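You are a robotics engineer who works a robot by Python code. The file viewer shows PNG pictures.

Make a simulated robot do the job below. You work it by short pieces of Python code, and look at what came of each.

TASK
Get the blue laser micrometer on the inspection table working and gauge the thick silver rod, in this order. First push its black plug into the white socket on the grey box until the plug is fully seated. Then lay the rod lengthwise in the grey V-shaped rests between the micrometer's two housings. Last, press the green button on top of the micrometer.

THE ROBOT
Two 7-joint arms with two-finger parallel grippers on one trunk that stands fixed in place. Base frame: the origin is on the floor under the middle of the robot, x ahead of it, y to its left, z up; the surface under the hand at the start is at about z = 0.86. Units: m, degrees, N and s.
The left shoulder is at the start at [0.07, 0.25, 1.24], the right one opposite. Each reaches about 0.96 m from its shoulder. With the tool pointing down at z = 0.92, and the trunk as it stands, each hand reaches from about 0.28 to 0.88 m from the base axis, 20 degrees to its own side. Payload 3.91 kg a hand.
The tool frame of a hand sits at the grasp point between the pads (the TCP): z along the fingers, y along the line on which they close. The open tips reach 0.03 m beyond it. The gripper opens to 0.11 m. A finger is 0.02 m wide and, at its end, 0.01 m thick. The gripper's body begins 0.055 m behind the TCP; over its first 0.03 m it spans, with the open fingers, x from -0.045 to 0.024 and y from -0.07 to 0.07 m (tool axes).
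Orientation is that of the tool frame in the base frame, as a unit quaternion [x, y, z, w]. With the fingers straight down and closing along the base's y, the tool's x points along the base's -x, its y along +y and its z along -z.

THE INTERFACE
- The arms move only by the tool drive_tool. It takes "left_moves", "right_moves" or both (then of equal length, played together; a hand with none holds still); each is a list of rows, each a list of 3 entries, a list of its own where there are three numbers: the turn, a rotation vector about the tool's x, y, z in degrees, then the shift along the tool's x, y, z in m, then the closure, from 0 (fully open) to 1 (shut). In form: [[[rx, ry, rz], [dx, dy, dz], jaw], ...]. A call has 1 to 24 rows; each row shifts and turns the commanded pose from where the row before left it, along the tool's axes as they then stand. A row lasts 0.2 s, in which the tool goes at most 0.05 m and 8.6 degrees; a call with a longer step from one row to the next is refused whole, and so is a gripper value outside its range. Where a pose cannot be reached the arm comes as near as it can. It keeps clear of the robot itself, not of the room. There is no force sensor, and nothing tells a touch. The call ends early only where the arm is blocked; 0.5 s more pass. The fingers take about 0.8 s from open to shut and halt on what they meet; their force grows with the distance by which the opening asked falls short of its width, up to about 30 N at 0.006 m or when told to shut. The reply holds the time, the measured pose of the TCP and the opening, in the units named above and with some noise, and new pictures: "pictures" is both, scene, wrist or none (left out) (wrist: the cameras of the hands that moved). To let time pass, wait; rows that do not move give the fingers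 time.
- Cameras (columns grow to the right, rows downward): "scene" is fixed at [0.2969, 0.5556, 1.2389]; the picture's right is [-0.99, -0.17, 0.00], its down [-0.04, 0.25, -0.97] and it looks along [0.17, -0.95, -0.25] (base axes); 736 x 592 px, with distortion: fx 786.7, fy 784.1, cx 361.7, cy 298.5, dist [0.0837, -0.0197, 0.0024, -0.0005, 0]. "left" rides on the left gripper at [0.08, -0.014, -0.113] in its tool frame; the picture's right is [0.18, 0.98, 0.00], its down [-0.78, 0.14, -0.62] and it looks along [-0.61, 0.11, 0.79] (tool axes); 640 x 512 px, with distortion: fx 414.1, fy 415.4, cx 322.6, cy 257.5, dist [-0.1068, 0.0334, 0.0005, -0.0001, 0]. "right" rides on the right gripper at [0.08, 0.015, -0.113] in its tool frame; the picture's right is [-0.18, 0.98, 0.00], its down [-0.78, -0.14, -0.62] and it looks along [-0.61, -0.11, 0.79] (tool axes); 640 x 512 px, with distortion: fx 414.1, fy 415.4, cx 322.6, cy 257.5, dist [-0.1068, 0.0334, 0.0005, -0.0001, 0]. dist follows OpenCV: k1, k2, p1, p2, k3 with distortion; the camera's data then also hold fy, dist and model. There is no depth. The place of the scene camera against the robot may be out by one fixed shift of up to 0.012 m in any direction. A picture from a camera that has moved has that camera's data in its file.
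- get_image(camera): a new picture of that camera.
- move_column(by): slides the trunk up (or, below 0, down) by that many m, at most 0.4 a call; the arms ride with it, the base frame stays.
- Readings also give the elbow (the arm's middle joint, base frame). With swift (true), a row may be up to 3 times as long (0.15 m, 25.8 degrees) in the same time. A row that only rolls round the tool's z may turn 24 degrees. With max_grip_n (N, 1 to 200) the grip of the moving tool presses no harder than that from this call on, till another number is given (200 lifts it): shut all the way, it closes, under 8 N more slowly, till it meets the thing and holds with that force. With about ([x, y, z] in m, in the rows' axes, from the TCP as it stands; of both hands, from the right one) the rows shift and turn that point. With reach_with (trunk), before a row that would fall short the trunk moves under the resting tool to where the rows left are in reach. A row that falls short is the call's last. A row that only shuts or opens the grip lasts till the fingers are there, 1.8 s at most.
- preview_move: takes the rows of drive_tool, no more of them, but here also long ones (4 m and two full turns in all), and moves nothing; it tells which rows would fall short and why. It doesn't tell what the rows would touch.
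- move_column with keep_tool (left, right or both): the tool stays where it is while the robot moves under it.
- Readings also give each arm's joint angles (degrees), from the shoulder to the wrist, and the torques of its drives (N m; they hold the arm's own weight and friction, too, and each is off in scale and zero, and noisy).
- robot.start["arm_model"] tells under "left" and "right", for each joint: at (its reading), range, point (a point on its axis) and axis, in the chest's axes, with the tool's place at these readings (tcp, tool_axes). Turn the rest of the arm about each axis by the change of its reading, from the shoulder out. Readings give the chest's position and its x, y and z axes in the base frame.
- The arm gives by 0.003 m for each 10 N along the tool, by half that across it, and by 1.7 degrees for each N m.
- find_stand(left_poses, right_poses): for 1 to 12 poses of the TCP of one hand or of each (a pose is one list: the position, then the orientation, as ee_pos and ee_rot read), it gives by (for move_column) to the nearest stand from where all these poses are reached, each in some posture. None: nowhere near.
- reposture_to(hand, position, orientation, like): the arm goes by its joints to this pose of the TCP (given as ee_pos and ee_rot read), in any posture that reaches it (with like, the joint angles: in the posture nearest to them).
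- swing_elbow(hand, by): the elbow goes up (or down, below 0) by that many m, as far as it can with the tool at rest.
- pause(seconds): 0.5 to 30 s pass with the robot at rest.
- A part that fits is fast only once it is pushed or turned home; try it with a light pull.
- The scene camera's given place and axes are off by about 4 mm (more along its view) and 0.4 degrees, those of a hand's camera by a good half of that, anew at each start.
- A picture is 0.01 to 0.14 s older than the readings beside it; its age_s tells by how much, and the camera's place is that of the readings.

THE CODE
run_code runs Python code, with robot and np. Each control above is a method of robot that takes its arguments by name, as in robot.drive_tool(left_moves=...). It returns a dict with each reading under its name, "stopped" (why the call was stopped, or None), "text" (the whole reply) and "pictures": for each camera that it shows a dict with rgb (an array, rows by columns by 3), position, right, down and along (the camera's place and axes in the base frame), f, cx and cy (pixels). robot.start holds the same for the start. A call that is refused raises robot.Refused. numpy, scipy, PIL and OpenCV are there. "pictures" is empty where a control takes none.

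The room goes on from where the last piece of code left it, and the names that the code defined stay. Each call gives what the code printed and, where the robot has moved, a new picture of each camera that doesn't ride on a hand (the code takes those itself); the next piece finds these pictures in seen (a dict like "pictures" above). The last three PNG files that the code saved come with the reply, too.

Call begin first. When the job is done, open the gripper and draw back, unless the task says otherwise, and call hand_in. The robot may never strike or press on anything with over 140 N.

Request:
begin()

```text
The code runs in /workdir/runs/start0.
time: 0.0
left_ee_pos: [0.5761, -0.0382, 1.2701]
left_ee_rot: [-0.001, 1.0, 0.001, -0.001]
left_width: 0.1102
left_joint angles: [97.9, 7.1, -66.6, 79.4, 93.6, -115.3, 74.7]
left_joint torques: [24.56, 1.69, 5.34, 0.65, 0.05, -0.22, 0.0]
left_elbow: [0.4624, 0.2829, 1.3028]
right_ee_pos: [0.5049, -0.5051, 1.2626]
right_ee_rot: [0.0, 1.0, 0.001, -0.001]
right_width: 0.11
right_joint angles: [-13.7, 121.3, 20.2, 96.5, 120.5, -90.3, 16.0]
right_joint torques: [13.55, 17.72, 8.11, -4.94, -0.09, -0.09, 0.09]
right_elbow: [0.1384, -0.5888, 1.4447]
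trunk travel left (down, up): [-0.675, 0.265]
chest position: [0.0037, -0.002, 1.2391]
chest axes: [[1.0, 0.0004, -0.0037], [-0.0004, 1.0, 0.0018], [0.0037, -0.0018, 1.0]]
at 0 s; pictures: scene
```

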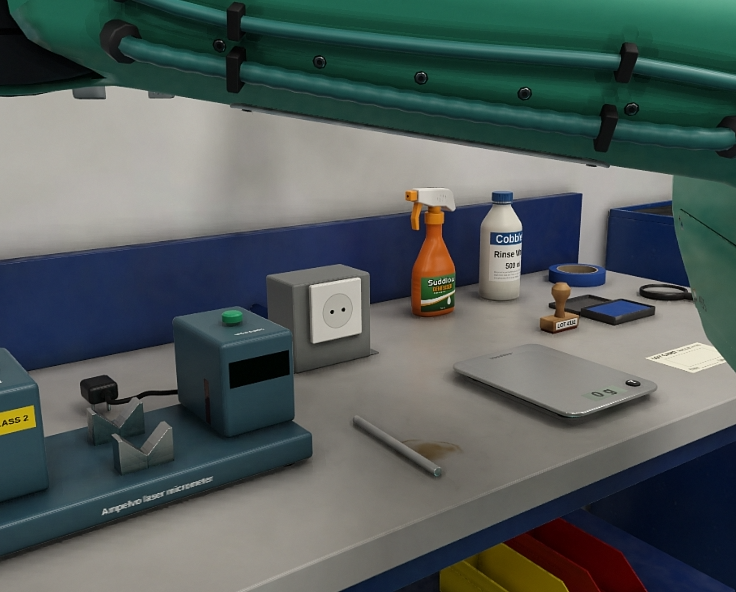

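```python
from PIL import Image
import json
print(robot.start.keys())
print(robot.start["arm_model"])
for c in ["left","right","scene"]:
    r = robot.get_image(camera=c)
    p = r["pictures"][c]
    print(c, {k:v for k,v in p.items() if k!="rgb"})
    Image.fromarray(p["rgb"]).save(f"{c}.png")
print(r.keys())
```

```text
dict_keys(['stopped', 'text', 'time', 'left_ee_pos', 'left_ee_rot', 'left_width', 'left_joint angles', 'left_joint torques', 'left_elbow', 'right_ee_pos', 'right_ee_rot', 'right_width', 'right_joint angles', 'right_joint torques', 'right_elbow', 'trunk travel left (down, up)', 'chest position', 'chest axes', 'pictures', 'arm_model'])
{'left': {'at': [97.88, 7.15, -66.56, 79.41, 93.58, -115.27, 74.75], 'range': [[-66.0, 170.0], [-23.0, 147.0], [-147.0, 147.0], [2.0, 144.0], [-164.0, 164.0], [-115.0, 115.0], [-172.0, 172.0]], 'point': [[0.0655, 0.1766, 0.0003], [0.0655, 0.2522, 0.0001], [0.1833, 0.2672, 0.0169], [0.4595, 0.2839, 0.0641], [0.5067, 0.1866, 0.1163], [0.5662, -0.0326, 0.2245], [0.5665, -0.0327, 0.1695]], 'axis': [[0.0, -1.0, 0.0018], [-0.1408, 0.0018, 0.99], [-0.9823, -0.1247, -0.1395], [0.1782, -0.3964, -0.9006], [-0.2367, 0.8712, -0.4302], [-0.9644, -0.2645, -0.0051], [-0.0059, 0.0023, 1.0]], 'slides': [False, False, False, False, False, False, False], 'tcp': [0.5673, -0.033, 0.0345], 'tool_axes': [[-1.0, -0.0015, -0.0059], [-0.0015, 1.0, -0.0023], [0.0059, -0.0023, -1.0]]}, 'right': {'at': [-13.7, 121.31, 20.25, 96.52, 120.52, -90.29, 15.97], 'range': [[-66.0, 170.0], [-23.0, 147.0], [-147.0, 147.0], [2.0, 144.0], [-164.0, 164.0], [-115.0, 115.0], [-172.0, 172.0]], 'point': [[0.0655, -0.1721, 0.0009], [0.0655, -0.2477, 0.001], [0.08, -0.3502, 0.0619], [0.1336, -0.5855, 0.2052], [0.252, -0.5694, 0.2166], [0.4938, -0.5001, 0.2192], [0.4942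, -0.5002, 0.1642]], 'axis': [[0.0, -1.0, 0.0018], [-0.9724, 0.0004, 0.2333], [0.1212, -0.8534, 0.5069], [-0.1495, 0.4891, 0.8593], [0.9612, 0.2757, 0.0103], [0.2757, -0.9612, 0.0042], [0.0063, -0.0026, -1.0]], 'slides': [False, False, False, False, False, False, False], 'tcp': [0.495, -0.5006, 0.0292], 'tool_axes': [[-1.0, -0.0007, -0.0063], [-0.0006, 1.0, -0.0026], [0.0063, -0.0026, -1.0]]}}
left {'position': array([ 0.4976, -0.0533,  1.3822]), 'right': array([-0.1795,  0.9838,  0.0013]), 'down': array([0.7771, 0.1411, 0.6132]), 'along': array([ 0.6031,  0.1112, -0.7899]), 'f': 414.1, 'cx': 322.6, 'cy': 257.5, 'fy': 415.4, 'dist': array([-1.068e-01,  3.340e-02,  5.000e-04, -1.000e-04,  0.000e+00]), 'model': 'radial', 'age_s': 0.099}
right {'position': array([ 0.4253, -0.4902,  1.3763]), 'right': array([1.774e-01, 9.842e-01, 9.000e-04]), 'down': array([ 0.776 , -0.1404,  0.6148]), 'along': array([ 0.6052, -0.1083, -0.7887]), 'f': 414.1, 'cx': 322.6, 'cy': 257.5, 'fy': 415.4, 'dist': array([-1.068e-01,  3.340e-02,  5.000e-04, -1.000e-04,  0.000e+00]), 'model': 'radial', 'age_s': 0.089}
scene {'position': array([0.2969, 0.5556, 1.2389]), 'right': array([-0.9853, -0.1707,  0.    ]), 'down': array([-0.0426,  0.2457, -0.9684]), 'along': array([ 0.1653, -0.9542, -0.2494]), 'f': 786.7, 'cx': 361.7, 'cy': 298.5, 'fy': 784.1, 'dist': array([ 0.0837, -0.0197,  0.0024, -0.0005,  0.    ]), 'model': 'radial', 'age_s': 0.103}
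dict_keys(['stopped', 'text', 'taken', 'pictures'])
at 0 s; pictures: left.png, right.png, scene.png
```

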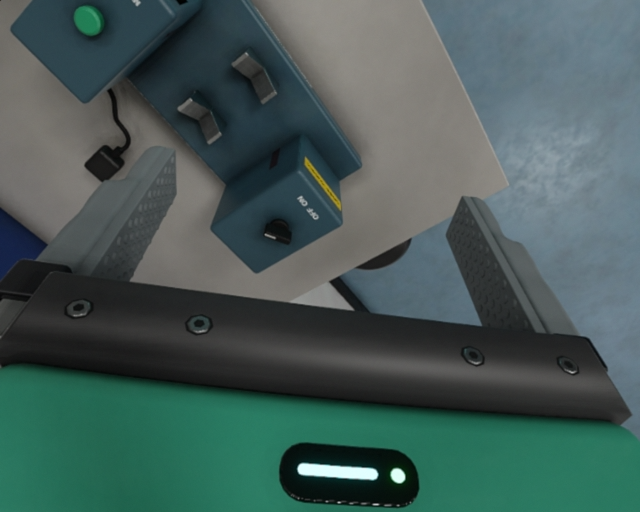

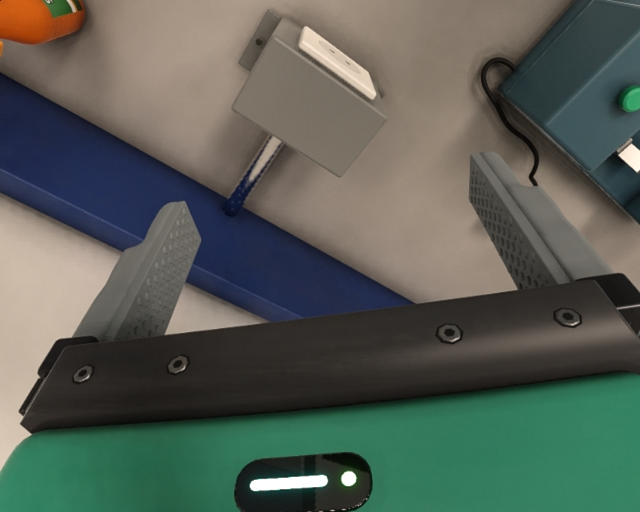

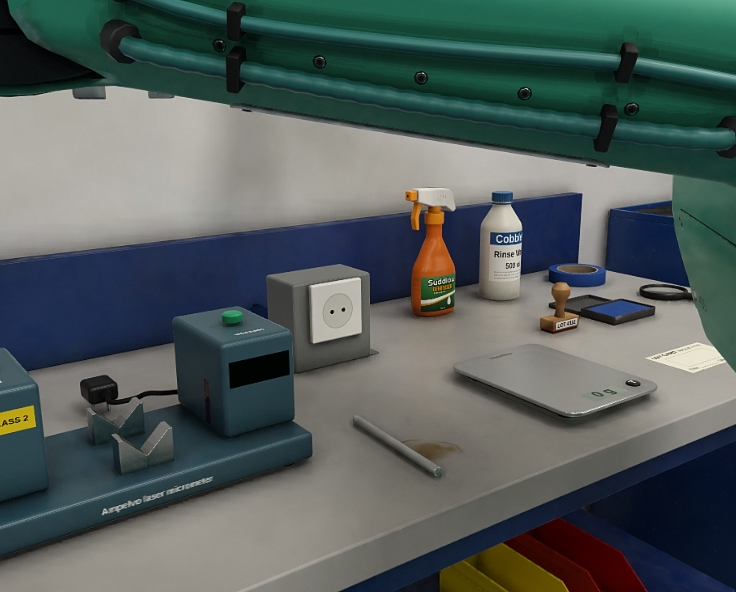

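```python
import cv2
from scipy.spatial.transform import Rotation as Rot
np.set_printoptions(precision=4, suppress=True)
def K(p): return np.array([[p['f'],0,p['cx']],[0,p.get('fy',p['f']),p['cy']],[0,0,1.]])
def Rc(p):
    M=np.array([p['right'],p['down'],p['along']],float).T
    U,_,Vt=np.linalg.svd(M); return U@Vt
def ray(p,u,v):
    xy=cv2.undistortPointsIter(np.array([[[u,v]]],float),K(p),np.array(p['dist'],float),None,None,(cv2.TERM_CRITERIA_COUNT|cv2.TERM_CRITERIA_EPS,50,1e-9))[0,0]
    d=Rc(p)@np.array([xy[0],xy[1],1.]); return np.array(p['position'],float), d/np.linalg.norm(d)
def onz(p,u,v,z):
    o,d=ray(p,u,v); return o+d*(z-o[2])/d[2]
def onplane(p,u,v,P,n):
    o,d=ray(p,u,v); return o+d*np.dot(np.array(P)-o,n)/np.dot(d,n)
def proj(p,X):
    X=np.atleast_2d(np.array(X,float)); Xc=(X-np.array(p['position']))@Rc(p)
    uv,_=cv2.projectPoints(Xc,np.zeros(3),np.zeros(3),K(p),np.array(p['dist'],float)); return uv[:,0,:]
def tri(obs):
    A=np.zeros((3,3));b=np.zeros(3);rs=[]
    for p,u,v in obs:
        o,d=ray(p,u,v);M=np.eye(3)-np.outer(d,d);A+=M;b+=M@o;rs.append((o,M))
    X=np.linalg.solve(A,b); return X,np.array([np.linalg.norm(M@(X-o)) for o,M in rs])
def snap(c,name=None):
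    p=robot.get_image(camera=c)['pictures'][c]
    if name: Image.fromarray(p['rgb']).save(name+'.png')
    return p
def crop(p,u0,v0,u1,v1,s,name,grid=None):
    im=p['rgb'] if isinstance(p,dict) else p
    c=cv2.resize(np.ascontiguousarray(im[v0:v1,u0:u1]),None,fx=s,fy=s,interpolation=cv2.INTER_CUBIC)
    if grid:
        for u in range((u0+grid-1)//grid*grid,u1,grid):
            x=int((u-u0+.5)*s); cv2.line(c,(x,0),(x,8),(255,255,0),1); cv2.putText(c,str(u),(x+2,18),0,0.35,(255,255,0),1)
        for v in range((v0+grid-1)//grid*grid,v1,grid):
            y=int((v-v0+.5)*s); cv2.line(c,(0,y),(8,y),(255,255,0),1); cv2.putText(c,str(v),(10,y+4),0,0.35,(255,255,0),1)
    Image.fromarray(c).save(name+'.png'); return c
L0=snap('left');R0=snap('right');S0=snap('scene')
print('button',tri([(L0,89,20),(R0,633,98),(S0,232,316)]))
print('plug',tri([(L0,104,162),(S0,98,386)]))
print('box top corners',tri([(R0,385,117),(S0,293,285)]),tri([(R0,282,17),(S0,369,273)]),tri([(R0,341,177),(S0,267,276)]),tri([(R0,232,108),(S0,341,264)]))
print('rod',onz(S0,357,421,.868),onz(S0,438,472,.868))
print('V',tri([(L0,254,78),(S0,144,450)]),tri([(L0,200,118),(S0,116,420)]))
crop(S0,0,240,400,560,3,'a',20)
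```

```text
button (array([ 0.575 , -0.2319,  1.0094]), array([0.0027, 0.0019, 0.0022]))
plug (array([ 0.7703, -0.294 ,  0.8911]), array([0.002, 0.002]))
box top corners (array([ 0.5669, -0.4552,  0.9896]), array([0., 0.])) (array([ 0.4699, -0.5306,  0.9931]), array([0.0045, 0.0045])) (array([ 0.6202, -0.5062,  0.9895]), array([0.0017, 0.0017])) (array([ 0.53  , -0.5951,  0.9915]), array([0.0018, 0.0018]))
rod [ 0.4494 -0.2923  0.868 ] [ 0.3458 -0.1798  0.868 ]
V (array([ 0.6269, -0.1068,  0.9046]), array([0.0012, 0.0012])) (array([ 0.683 , -0.1647,  0.9074]), array([0.0001, 0.0001]))
at 0 s; pictures: a.png
```

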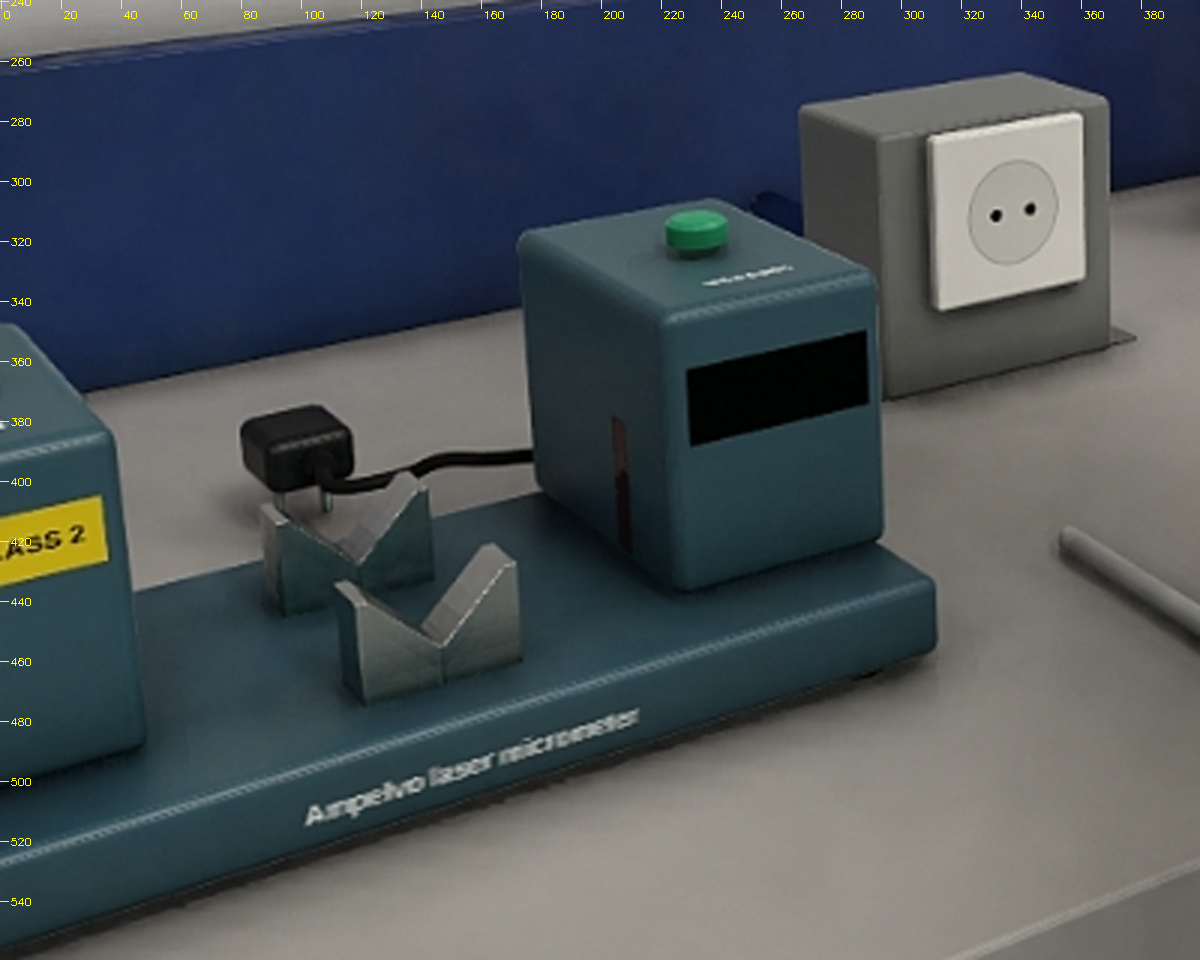

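```python
ST={k:v for k,v in robot.start.items()}
JAW={'left':0.0,'right':0.0}
def upd(r):
    for k,v in r.items():
        if k not in('pictures',): ST[k]=v
    return r
def pose(h): return np.array(ST[h+'_ee_pos'],float), Rot.from_quat(ST[h+'_ee_rot']).as_matrix()
def frame(z,y):
    z=np.array(z,float);z/=np.linalg.norm(z);y=np.array(y,float);y=y-z*(y@z);y/=np.linalg.norm(y)
    return np.array([np.cross(y,z),y,z]).T
def down(yaw,pitch=0):
    # yaw: heading of the tool's -x (deg); pitch: fingers lean forward along that heading
    a=np.radians(yaw);f=np.array([np.cos(a),np.sin(a),0]);b=np.radians(pitch)
    return frame(f*np.sin(b)+np.array([0,0,-1])*np.cos(b),[-f[1],f[0],0])
def q(R): return list(Rot.from_matrix(R).as_quat())
def mkrows(p0,R0_,way,jaw,step=0.03,rstep=6):
    rows=[];p=np.array(p0);R=R0_
    for P,RR in way:
        P=np.array(P,float); RR=R if RR is None else RR
        rv=Rot.from_matrix(R.T@RR).as_rotvec(); d=P-p
        n=int(max(1,np.ceil(np.linalg.norm(d)/step),np.ceil(np.degrees(np.linalg.norm(rv))/rstep)))
        for i in range(n):
            rows.append([list(map(float,np.degrees(rv/n))),list(map(float,R.T@(d/n))),float(jaw)])
            R=R@Rot.from_rotvec(rv/n).as_matrix()
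        p=P
    return rows
def show(h):
    p,R=pose(h); print(h,'pos',p,'z',R[:,2],'y',R[:,1],'w',ST[h+'_width'],'\n   q',ST[h+'_joint angles'],'elb',ST[h+'_elbow'],'tq',ST[h+'_joint torques'],'chest',ST['chest position'])
def go(h,way,jaw=None,step=0.03,rstep=6,quiet=False,**kw):
    if jaw is not None: JAW[h]=jaw
    p,R=pose(h); rows=mkrows(p,R,way,JAW[h],step,rstep)
    for i in range(0,len(rows),24):
        r=upd(robot.drive_tool(**{h+'_moves':rows[i:i+24]},pictures='none',**kw))
        if r['stopped']: print('STOPPED',r['stopped'],r['text']);break
    if not quiet:
        show(h); p,R=pose(h); RR=way[-1][1]
        print('   err',p-np.array(way[-1][0]), None if RR is None else np.degrees(Rot.from_matrix(R@RR.T).as_rotvec()))
    return r
def prev(h,way,step=0.12,rstep=20):
    p,R=pose(h); rows=mkrows(p,R,way,JAW[h],step,rstep)
    r=robot.preview_move(**{h+'_moves':rows}); print(r['text']); return r
for pitch in (45,60,75,90):
    Rr=down(-50,pitch)
    for h in ('left','right'):
        r=robot.find_stand(**{h+'_poses':[[0.49,-0.47,0.94]+q(Rr),[0.45,-0.42,0.94]+q(Rr)]})
        print(pitch,h,r['text'])
prev('right',[([0.72,-0.30,1.10],down(-20,0))])
```

```text
45 left by: None
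45 right by: 0.0
60 left by: None
60 right by: 0.0
75 left by: None
75 right by: 0.0
90 left by: None
90 right by: 0.0
every row is in reach
at 0 s; pictures: scene
```

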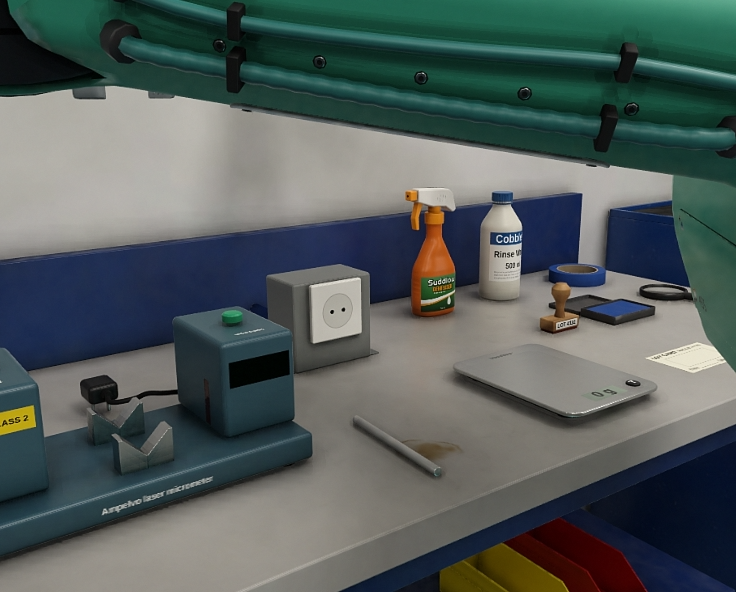

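```python
go('left',[([0.60,0.12,1.33],down(0,0))])
go('right',[([0.70,-0.36,1.22],down(-20,0)),([0.74,-0.31,1.10],down(-30,0))])
R1=snap('right','r1')
```

```text
left pos [0.5986 0.1222 1.3288] z [-0.002  0.002 -1.   ] y [-0.002  1.     0.002] w 0.1102 
   q [119.2, 27.3, -91.4, 82.2, 114.5, -105.0, 57.9] elb [0.3886, 0.4141, 1.4163] tq [22.82, 0.23, 5.01, -2.02, -0.14, -0.07, -0.1] chest [0.0048, -0.0018, 1.2402]
   err [-0.0014  0.0022 -0.0012] [0.1146 0.1146 0.1146]
right pos [ 0.7306 -0.3174  1.1257] z [ 0.001   0.0039 -1.    ] y [0.4714 0.8819 0.0039] w 0.11 
   q [-65.2, 146.2, 55.6, 67.7, 116.7, -80.2, 53.5] elb [0.3849, -0.4581, 1.3714] tq [27.58, 3.81, 7.57, -3.57, -0.07, -0.2, 0.09] chest [0.0052, -0.0009, 1.2381]
   err [-0.0094 -0.0074  0.0257] [ 0.2214 -0.0593  1.8719]
at 6 s; pictures: scene, r1.png
```

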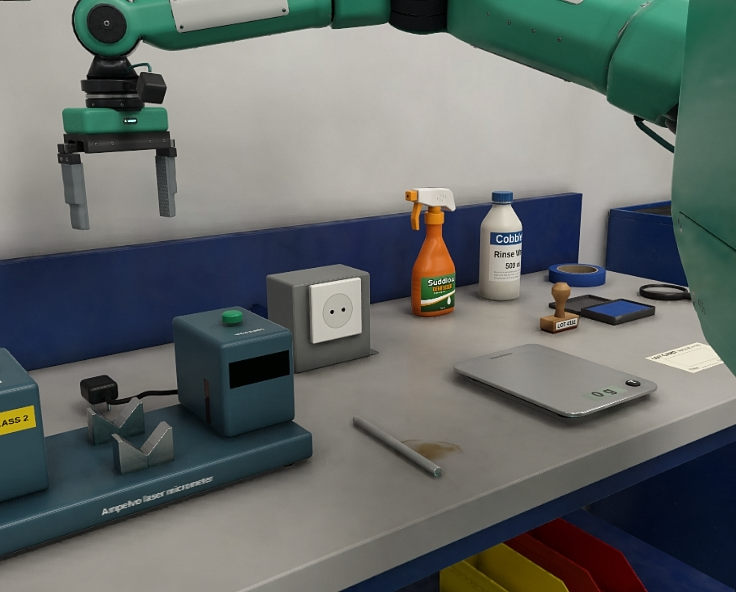

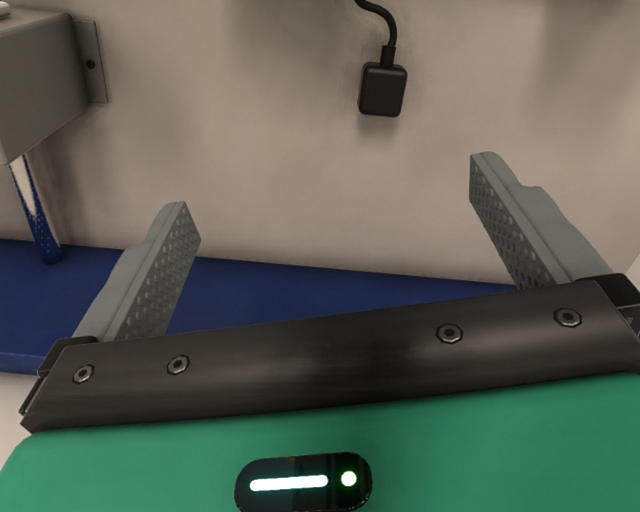

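```python
print(ST['text'])
AM=robot.start['arm_model']
def fk(h,qd,chest=None):
    m=AM[h];R=np.eye(3);t=np.zeros(3);pts=[]
    for i in range(7):
        a=np.array(m['axis'][i]);a=a/np.linalg.norm(a);P=np.array(m['point'][i])
        pts.append(R@P+t)
        Ri=Rot.from_rotvec(a*np.radians(qd[i]-m['at'][i])).as_matrix()
        t=R@(P-Ri@P)+t;R=R@Ri
    p=R@np.array(m['tcp'])+t;Rt=R@np.array(m['tool_axes']).T
    C=np.array(ST['chest axes']).T;c=np.array(ST['chest position'] if chest is None else chest)
    return C@p+c,C@Rt,[C@x+c for x in pts]
p,R,pts=fk('right',ST['right_joint angles']);print(p,R,np.array(pts));print(pose('right'))
from scipy.optimize import least_squares
def ik(h,P,RR,q0,chest=None,wq=0.0,qref=None):
    lo,hi=np.array(AM[h]['range']).T
    def f(x):
        p,R,_=fk(h,x,chest)
        mid=(lo+hi)/2 if qref is None else np.array(qref)
        return np.r_[(p-P)*1000,np.degrees(Rot.from_matrix(R@RR.T).as_rotvec())*3,wq*(x-mid)/(hi-lo)]
    s=least_squares(f,np.clip(q0,lo+.1,hi-.1),bounds=(lo,hi),max_nfev=100)
    return s.x,np.linalg.norm(s.fun[:6])
def sols(h,P,RR,n=20,chest=None):
    lo,hi=np.array(AM[h]['range']).T;out=[];rng=np.random.default_rng(0)
    for i in range(n):
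        x,e=ik(h,np.array(P),RR,lo+(hi-lo)*rng.random(7),chest,wq=2)
        if e<1 and not any(np.abs(x-o).max()<12 for o in out): out.append(x)
    for x in out:
        pts=fk(h,x,chest)[2];print(np.round(x),'margin',np.round(np.minimum(x-lo,hi-x).min()),'elb',pts[3],'wr',pts[5])
    return out
crop(R1,320,0,450,130,6,'a',10)
print('plug',tri([(L0,104,162),(S0,98,386),(R1,383,91)]))
```

```text
time: 6.4
left_ee_pos: [0.5984, 0.1243, 1.329]
left_ee_rot: [-0.001, 1.0, 0.001, -0.001]
left_width: 0.1102
left_joint angles: [119.5, 27.2, -91.3, 82.0, 114.7, -105.3, 58.0]
left_joint torques: [23.06, -0.6, 5.59, -2.73, 0.11, -0.21, -0.14]
left_elbow: [0.3855, 0.4154, 1.4163]
right_ee_pos: [0.7306, -0.3174, 1.1257]
right_ee_rot: [0.243, 0.97, 0.002, 0.0]
right_width: 0.11
right_joint angles: [-65.2, 146.2, 55.6, 67.7, 116.7, -80.2, 53.5]
right_joint torques: [27.58, 3.81, 7.57, -3.57, -0.07, -0.2, 0.09]
right_elbow: [0.3849, -0.4581, 1.3714]
right hand out of reach, approached as far as the arm can: row 14 (row 14: joint 1, 2 at its end (1 is at the shoulder); short by 0.029 m and 2.0 degrees)
right joints allow a turn about the tool's z of: [120.0, -220.0]
trunk travel left (down, up): [-0.675, 0.265]
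chest position: [0.0052, -0.0009, 1.2381]
chest axes: [[1.0, 0.0, -0.0045], [0.0, 1.0, 0.0004], [0.0045, -0.0004, 1.0]]
[ 0.7252 -0.3161  1.1295] [[-0.8824  0.4706  0.0052]
 [ 0.4706  0.8823  0.0003]
 [-0.0045  0.0027 -1.    ]] [[ 0.0707 -0.173   1.2386]
 [ 0.0707 -0.2486  1.2387]
 [ 0.1613 -0.3153  1.2807]
 [ 0.3857 -0.4572  1.3719]
 [ 0.5001 -0.4226  1.3611]
 [ 0.7242 -0.3162  1.3195]
 [ 0.7245 -0.3161  1.2645]]
(array([ 0.7306, -0.3174,  1.1257]), array([[-0.8819,  0.4714,  0.001 ],
       [ 0.4714,  0.8819,  0.0039],
       [ 0.001 ,  0.0039, -1.    ]]))
plug (array([ 0.7705, -0.2908,  0.8933]), array([0.0043, 0.0005, 0.0042]))
at 6 s; pictures: a.png
```

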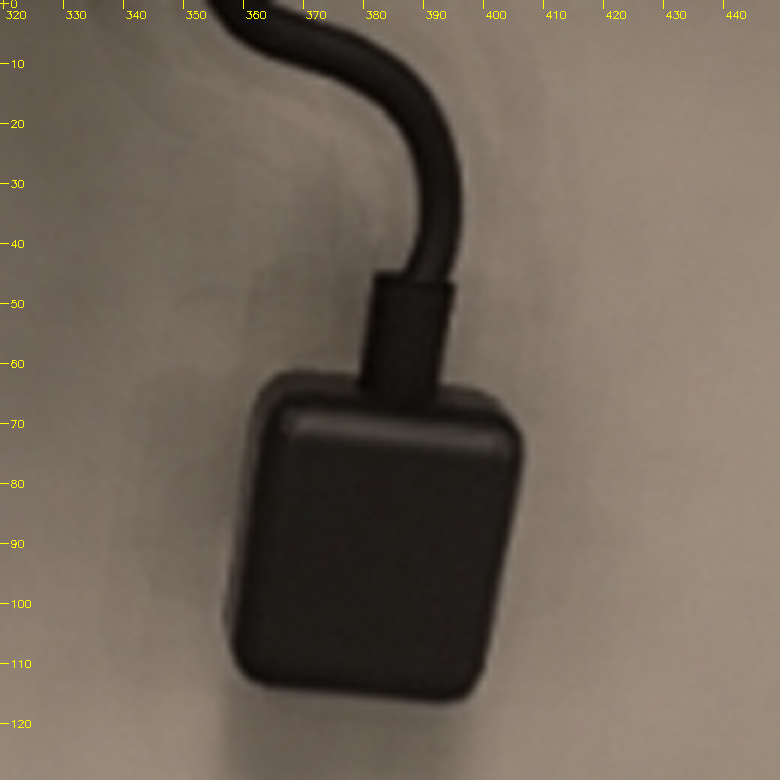

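```python
print('grasp');s1=sols('right',[0.77,-0.292,0.90],down(-45,0))
print('grasp flipped');s1=sols('right',[0.77,-0.292,0.90],down(135,0))
for pitch in (45,60,90):
    print('insert',pitch);s=sols('right',[0.49,-0.47,0.94],down(-50,pitch))
S1=snap('scene')
crop(S1,60,355,200,445,8,'a',10)
```

```text
grasp
[ 75.  27. -82.  49.  79. -82.  67.] margin 33.0 elb [ 0.4242 -0.4126  1.1459] wr [ 0.77   -0.2921  1.09  ]
[ 81. -20.  98.  49. -91. -76.  15.] margin 3.0 elb [ 0.4484 -0.1301  1.1773] wr [ 0.77   -0.2919  1.09  ]
[ 75. -20.  82.  49. -77. -83.  16.] margin 3.0 elb [ 0.4407 -0.1301  1.1409] wr [ 0.77   -0.2919  1.09  ]
[  63.  -15.   51.   49.  130.   94. -158.] margin 8.0 elb [ 0.4247 -0.159   1.0741] wr [ 0.7701 -0.292   1.09  ]
[  79.   27.  -92.   49.  -93.   78. -112.] margin 37.0 elb [ 0.4289 -0.4134  1.1677] wr [ 0.7701 -0.292   1.09  ]
[  54.    4.   -1.   49.    4. -104.   43.] margin 11.0 elb [ 0.4061 -0.2788  1.0218] wr [ 0.77  -0.292  1.09 ]
[ 60.  19. -38.  49.  42. -97.  59.] margin 18.0 elb [ 0.4085 -0.3663  1.0583] wr [ 0.77  -0.292  1.09 ]
grasp flipped
[  84.   27. -105.   49.  -83.   73.   68.] margin 42.0 elb [ 0.4347 -0.4099  1.1944] wr [ 0.77  -0.292  1.09 ]
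[  77.  -20.   87.   49.  -82.  -81. -165.] margin 3.0 elb [ 0.4432 -0.1289  1.1526] wr [ 0.7699 -0.292   1.09  ]
[  57.   -7.   26.   49.  -26. -101. -150.] margin 14.0 elb [ 0.4133 -0.2075  1.0353] wr [ 0.7699 -0.292   1.09  ]
[ 76.  27. -84.  49. -99.  81.  67.] margin 34.0 elb [ 0.4251 -0.4131  1.1502] wr [ 0.77  -0.292  1.09 ]
[  64.   23.  -53.   50.   56.  -92. -117.] margin 23.0 elb [ 0.4127 -0.3903  1.0857] wr [ 0.7699 -0.292   1.09  ]
[ 76. -20.  85.  49. 100.  82.  16.] margin 3.0 elb [ 0.4422 -0.1294  1.148 ] wr [ 0.77  -0.292  1.09 ]
insert 45
[   3.   11.   14.  125.  164.   94. -148.] margin 0.0 elb [ 0.1116 -0.3329  0.8493] wr [ 0.4038 -0.3671  1.0744]
[ 107.  -23.  140.  125.   -7.  -35. -106.] margin 0.0 elb [ 0.432  -0.104   1.3337] wr [ 0.4038 -0.367   1.0744]
[-61. 118.  23. 125.  33. -74. 132.] margin 5.0 elb [ 0.2479 -0.599   1.3177] wr [ 0.4037 -0.3671  1.0744]
[  37.   75.  -60.  125. -157.   89.  -76.] margin 7.0 elb [ 0.1532 -0.6299  1.1477] wr [ 0.4037 -0.367   1.0744]
[  0.  28.   4. 125.  -6. -98.  50.] margin 17.0 elb [ 0.0922 -0.4398  0.8874] wr [ 0.4036 -0.3671  1.0744]
[ 13.  67. -31. 125.  17. -93.  92.] margin 19.0 elb [ 0.1257 -0.6119  1.0793] wr [ 0.4037 -0.3671  1.0744]
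[  4.  56. -15. 125.  11. -97.  80.] margin 18.0 elb [ 0.1044 -0.5758  1.0102] wr [ 0.4037 -0.3671  1.0744]
insert 60
[  -4.   42.   -9.  126.  164.   91. -110.] margin 0.0 elb [ 0.0692 -0.5124  0.9373] wr [ 0.3843 -0.3439  1.035 ]
[ 104.  -23.  145.  126.   23.  -46. -128.] margin 0.0 elb [ 0.4366 -0.1026  1.3113] wr [ 0.3843 -0.3439  1.0351]
[ 105.  -21.  147.  126. -156.   47.   49.] margin 0.0 elb [ 0.4387 -0.1122  1.3188] wr [ 0.3842 -0.344   1.035 ]
[ 103.   64. -144.  126. -164.   91.  -45.] margin 0.0 elb [ 0.2537 -0.604   1.2641] wr [ 0.3843 -0.3439  1.035 ]
[ -1.  51. -16. 126. -11. -93.  80.] margin 18.0 elb [ 0.0849 -0.5557  0.982 ] wr [ 0.3842 -0.344   1.0351]
[ -5.  33.  -2. 126. -20. -88.  61.] margin 18.0 elb [ 0.0603 -0.464   0.9011] wr [ 0.3842 -0.344   1.035 ]
[  6.  61. -29. 126.  -6. -95.  91.] margin 18.0 elb [ 0.1094 -0.5924  1.0369] wr [ 0.3842 -0.344   1.0351]
[ -3.  10.  11. 126. -28. -78.  39.] margin 18.0 elb [ 0.0666 -0.3242  0.8454] wr [ 0.3842 -0.344   1.035 ]
insert 90
[ -2.  51. -29. 119. 131.  90. -87.] margin 25.0 elb [ 0.0777 -0.5516  0.9768] wr [ 0.3679 -0.3244  0.94  ]
[-12.  18.   0. 119. -63. -60.  73.] margin 25.0 elb [ 0.0087 -0.3729  0.863 ] wr [ 0.3678 -0.3245  0.94  ]
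[ -11.   30.   -8.  119.  121.   71. -101.] margin 25.0 elb [ 0.0209 -0.4454  0.8934] wr [ 0.368  -0.3244  0.94  ]
[  3.  55. -37. 119. -46. -95.  97.] margin 20.0 elb [ 0.0983 -0.5708  1.0024] wr [ 0.3679 -0.3245  0.9401]
[  20.   63.  -60.  119.  -38. -103.  107.] margin 12.0 elb [ 0.1476 -0.5979  1.0583] wr [ 0.3679 -0.3245  0.9401]
at 6 s; pictures: a.png
```

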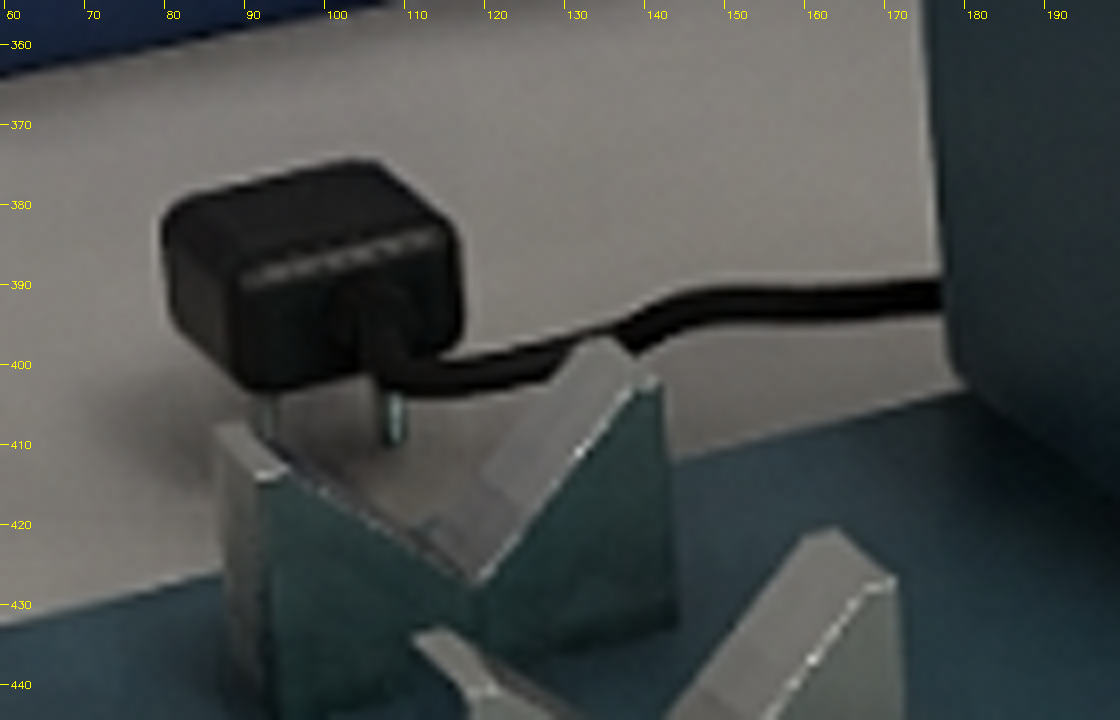

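```python
go('right',[([0.66,-0.36,1.25],down(-30,0))])
x,e=ik('right',np.array([0.66,-0.36,1.25]),down(-45,0),np.array([80,45,-90,80,90,-95,75.]),wq=2,qref=[80,45,-90,80,90,-95,75.])
print(x,e,fk('right',x)[2][3])
try:
    r=upd(robot.reposture_to(hand='right',position=[0.66,-0.36,1.25],orientation=q(down(-45,0)),like=list(map(float,x))))
    print(r['text'])
except robot.Refused as ex: print('refused',ex)
```

```text
right pos [ 0.6583 -0.363   1.2479] z [ 0.0023 -0.0068 -1.    ] y [ 0.4969  0.8678 -0.0048] w 0.11 
   q [-51.0, 137.1, 56.3, 77.5, 117.3, -91.4, 56.3] elb [0.3134, -0.5091, 1.4227] tq [23.15, 7.43, 9.02, -4.31, -0.01, -0.19, 0.06] chest [0.005, -0.0013, 1.2407]
   err [-0.0017 -0.003  -0.0021] [-0.3915 -0.1325  0.2036]
[ 102.239    46.0245  -79.3212   75.9436   93.8852 -110.8654   76.4562] 0.000626335802982266 [ 0.3551 -0.5231  1.307 ]
time: 14.3
left_ee_pos: [0.5983, 0.124, 1.3293]
left_ee_rot: [-0.001, 1.0, 0.001, -0.001]
left_width: 0.1102
left_joint angles: [119.7, 27.1, -91.6, 81.9, 114.9, -105.2, 57.8]
left_joint torques: [22.66, 0.01, 5.4, -1.88, -0.13, -0.17, 0.03]
left_elbow: [0.3874, 0.4165, 1.416]
right_ee_pos: [0.6598, -0.3608, 1.2499]
right_ee_rot: [0.383, 0.924, 0.001, -0.002]
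right_width: 0.11
right_joint angles: [103.4, 46.2, -79.9, 76.4, 94.9, -111.2, 77.0]
right_joint torques: [23.78, -1.72, 9.28, -0.35, -0.1, 0.07, 0.08]
right_elbow: [0.3544, -0.5223, 1.3076]
trunk travel left (down, up): [-0.675, 0.265]
chest position: [0.0063, -0.0006, 1.2367]
chest axes: [[1.0, 0.0, -0.0043], [0.0, 1.0, 0.0007], [0.0043, -0.0007, 1.0]]
at 14 s; pictures: scene
```

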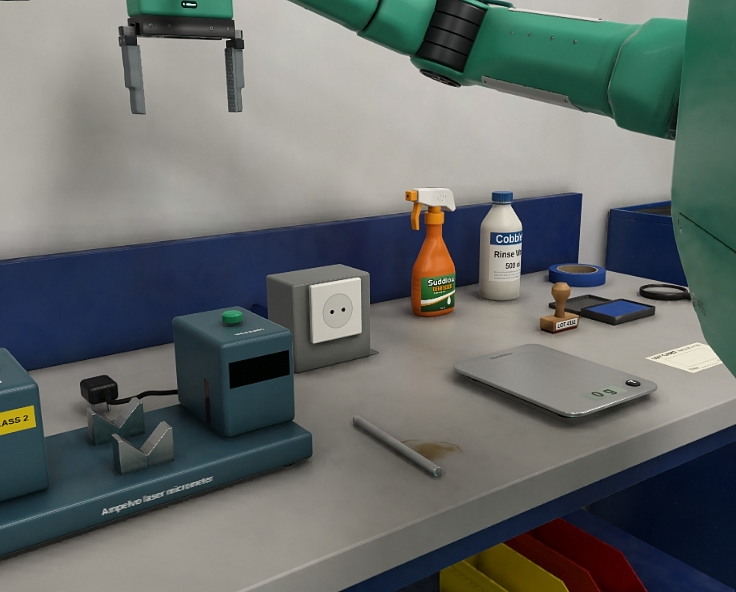

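```python
go('right',[([0.60,-0.33,1.17],down(-45,-15))])
R2=snap('right','r2')
go('right',[([0.47,-0.40,1.13],down(-50,10)),([0.45,-0.42,1.04],down(-50,20))])
R3=snap('right','r3')
```

```text
right pos [ 0.5986 -0.3298  1.1705] z [-0.1799  0.1773 -0.9676] y [ 0.7059  0.7083 -0.0014] w 0.11 
   q [98.7, 53.2, -85.4, 88.3, 109.5, -103.6, 84.0] elb [0.3246, -0.5585, 1.2826] tq [22.29, -1.9, 9.62, -0.7, 0.24, -0.19, 0.07] chest [0.0049, -0.0009, 1.2402]
   err [-0.0014  0.0002  0.0005] [-0.3174 -0.2035  0.0996]
right pos [ 0.4524 -0.4195  1.0395] z [ 0.2179 -0.2559 -0.9418] y [0.7653 0.6437 0.0022] w 0.11 
   q [89.2, 80.5, -93.3, 130.8, 67.8, -90.5, 100.9] elb [0.1554, -0.6406, 1.2394] tq [11.05, 1.22, 7.86, 0.07, -0.48, -0.03, 0.04] chest [0.0042, -0.0019, 1.2433]
   err [ 0.0024  0.0005 -0.0005] [0.358  0.1395 0.0653]
at 18 s; pictures: scene, r2.png, r3.png
```

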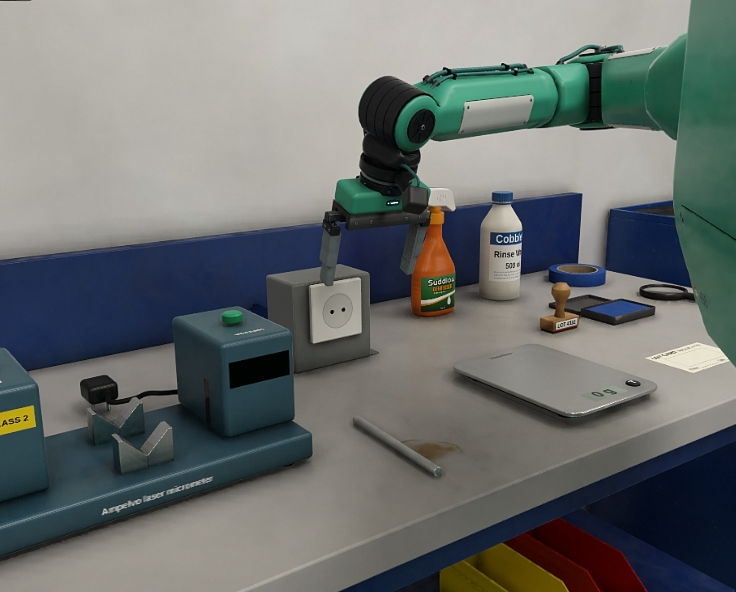

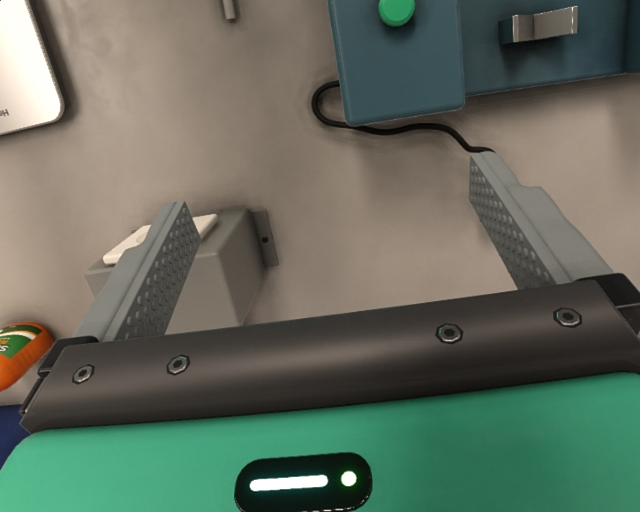

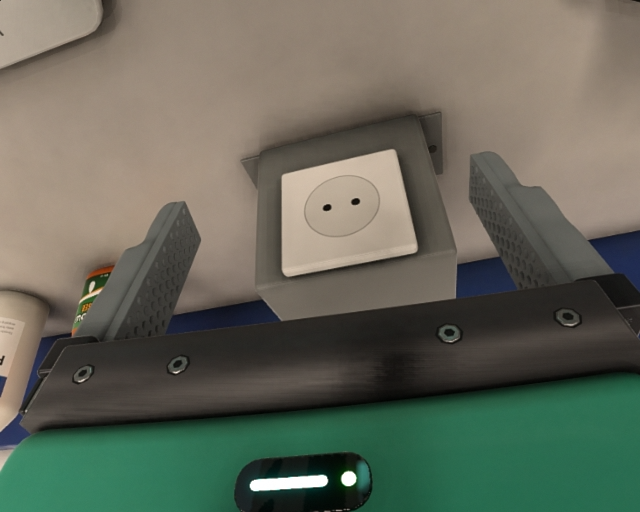

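```python
views=[R3]
for P,RR in [([0.45,-0.42,0.99],down(-50,45)),([0.47,-0.40,1.02],down(-80,30)),([0.42,-0.44,1.02],down(-25,30))]:
    prev('right',[(P,RR)])
go('right',[([0.46,-0.43,0.98],down(-50,45))]);R4=snap('right','r4')
go('right',[([0.49,-0.42,1.02],down(-80,25))]);R5=snap('right','r5')
go('right',[([0.43,-0.45,1.02],down(-25,25))]);R6=snap('right','r6')
print(robot.get_image(camera='right')['text'])
```

```text
every row is in reach
every row is in reach
every row is in reach
right pos [ 0.4595 -0.4303  0.9803] z [ 0.4572 -0.5427 -0.7046] y [0.7676 0.6409 0.0044] w 0.11 
   q [82.0, 75.5, -106.2, 135.1, 29.9, -94.4, 116.8] elb [0.1876, -0.6312, 1.2177] tq [12.07, 1.59, 7.6, 2.05, -0.82, -0.41, 0.03] chest [0.0038, -0.0019, 1.2414]
   err [-0.0005 -0.0003  0.0003] [ 0.01   -0.3221 -0.1387]
right pos [ 0.4882 -0.4193  1.02  ] z [ 0.0667 -0.4155 -0.9071] y [ 0.9851  0.1717 -0.0062] w 0.11 
   q [88.0, 69.3, -95.2, 121.1, 67.1, -101.1, 131.2] elb [0.227, -0.615, 1.234] tq [16.28, 0.58, 9.2, 0.25, -0.38, -0.38, 0.05] chest [0.004, -0.0018, 1.241]
   err [-0.0018  0.0007  0.    ] [ 0.0511  0.37   -0.1106]
right pos [ 0.4335 -0.4497  1.0193] z [ 0.3838 -0.181  -0.9055] y [ 0.4225  0.9063 -0.002 ] w 0.11 
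   q [85.2, 92.3, -94.4, 135.0, 59.3, -74.9, 72.8] elb [0.077, -0.649, 1.238] tq [7.28, 1.85, 7.98, 0.16, -0.54, -0.06, 0.14] chest [0.0028, -0.0014, 1.2403]
   err [ 0.0035  0.0003 -0.0007] [-0.1511 -0.0496  0.0058]
taken
at 24 s; pictures: scene, r4.png, r5.png, r6.png
```

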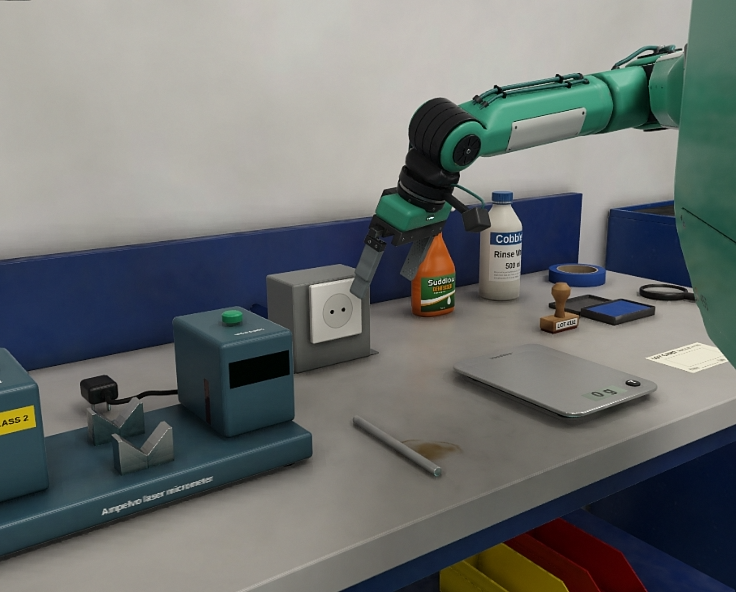

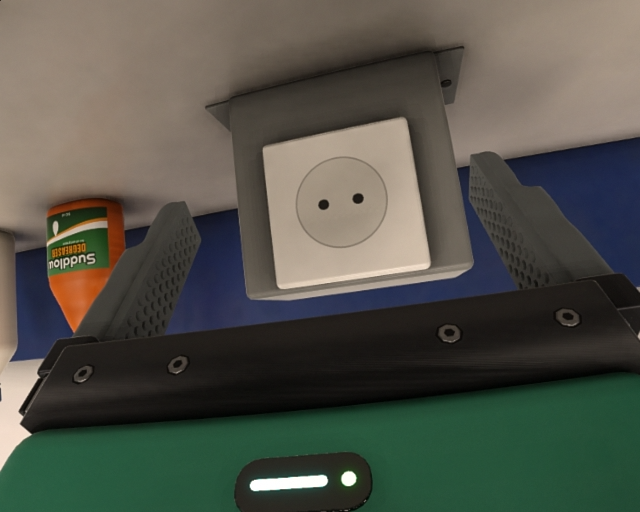

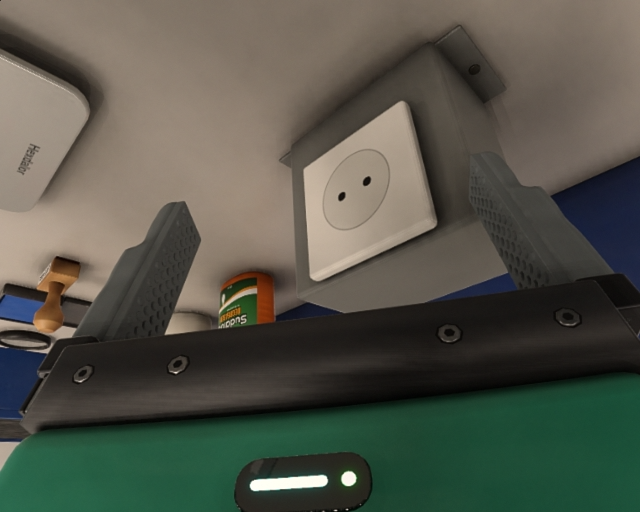

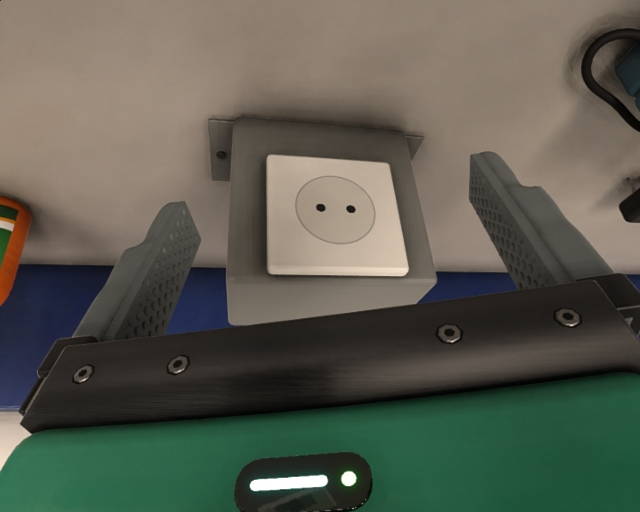

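```python
def gray(p): return p['rgb'].astype(float).mean(2)
def blob(p,u,v,r=8):
    g=gray(p);u=int(round(u));v=int(round(v));w=g[v-r:v+r+1,u-r:u+r+1]
    bg=np.median(np.r_[w[0],w[-1],w[:,0],w[:,-1]]);d=np.clip((bg-w)/(bg-w.min()),0,1);d=np.clip((d-0.25)/0.5,0,1)
    yy,xx=np.mgrid[v-r:v+r+1,u-r:u+r+1];return (d*xx).sum()/d.sum(),(d*yy).sum()/d.sum(),2*np.sqrt(d.sum()/np.pi)
HA=[(R3,327,207),(R4,323,205),(R5,342,196),(R6,320,208)]
HB=[(R3,355,201),(R4,358,198),(R5,367,181),(R6,351,209)]
oa=[(p,*blob(p,u,v,9)[:2]) for p,u,v in HA];ob=[(p,*blob(p,u,v,9)[:2]) for p,u,v in HB]
print([blob(p,u,v,9) for p,u,v in HA])
A,ea=tri(oa);B,eb=tri(ob);print(A,ea,B,eb,np.linalg.norm(A-B),np.degrees(np.arctan2(*(B-A)[[1,0]])))
print('scene',proj(S1,[A,B]),blob(S1,343,309,4),blob(S1,332,311,4))
print('screwL',tri([(R1,90,64),(R2,265,239),(R3,432,149),(R4,446,83),(R5,474,69)]))
print('screwR',tri([(R0,260,42),(R6,221,155)]))
crop(R4,220,90,480,310,4,'a',20)
```

```text
[(np.float64(326.70709343397687), np.float64(207.20755310398218), np.float64(7.5064628358700975)), (np.float64(323.2547496790757), np.float64(204.23066431322206), np.float64(10.397304226955578)), (np.float64(341.3419875004754), np.float64(195.97649683708786), np.float64(7.637130209966697)), (np.float64(320.3171879951111), np.float64(207.2115114752614), np.float64(8.417197039506398))]
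[ 0.508  -0.4962  0.9459] [0.0006 0.0007 0.0006 0.0005] [ 0.5215 -0.4828  0.9459] [0.0006 0.0007 0.0006 0.0005] 0.018990726137950244 44.81230710916454
scene [[341.5696 310.0229]
 [330.2538 312.043 ]] (np.float64(342.9672534172485), np.float64(309.2503687678238), np.float64(3.5523888854929373)) (np.float64(331.59195211173926), np.float64(311.4509477884935), np.float64(3.8300242143921257))
screwL (array([ 0.6026, -0.4728,  0.8653]), array([0.0006, 0.0003, 0.0005, 0.0004, 0.0008]))
screwR (array([ 0.4984, -0.5761,  0.8664]), array([0.0012, 0.0012]))
at 24 s; pictures: a.png
```

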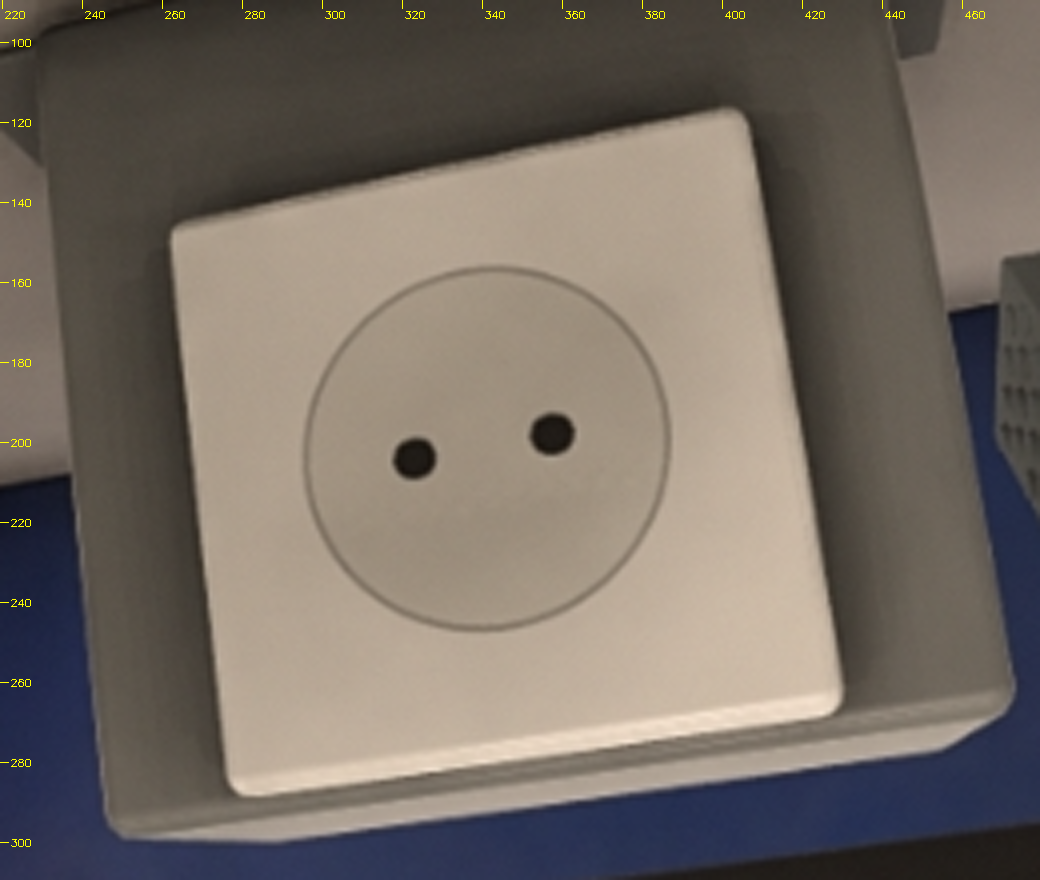

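```python
SOCK=(A+B)/2
go('right',[([0.46,-0.42,1.10],down(-45,10)),([0.70,-0.33,1.10],down(-45,0)),([0.76,-0.285,1.02],down(-45,0)),([0.765,-0.287,0.98],down(-45,0))])
P1=snap('right','p1')
go('right',[([0.755,-0.31,0.985],down(10,15))])
P2=snap('right','p2')
```

```text
right pos [ 0.763  -0.2888  0.98  ] z [ 0.0011 -0.0026 -1.    ] y [ 0.7075  0.7068 -0.0011] w 0.11 
   q [84.6, 31.0, -90.3, 58.5, 87.4, -84.7, 72.7] elb [0.4233, -0.4375, 1.2087] tq [29.25, 1.29, 8.47, -0.17, -0.08, -0.12, 0.01] chest [0.0057, -0.0011, 1.2405]
   err [-0.002  -0.0018  0.    ] [-0.1497 -0.062  -0.0282]
right pos [ 0.7561 -0.3085  0.9848] z [ 0.2545  0.0465 -0.9659] y [-0.1768  0.9842  0.0008] w 0.11 
   q [85.8, 41.4, -93.0, 74.1, 82.2, -69.7, 24.3] elb [0.3814, -0.4978, 1.2189] tq [26.45, 0.82, 9.38, -0.48, -0.14, 0.12, 0.09] chest [0.0067, -0.0008, 1.2373]
   err [ 0.0011  0.0015 -0.0002] [0.0462 0.0123 0.1859]
at 30 s; pictures: scene, p1.png, p2.png
```

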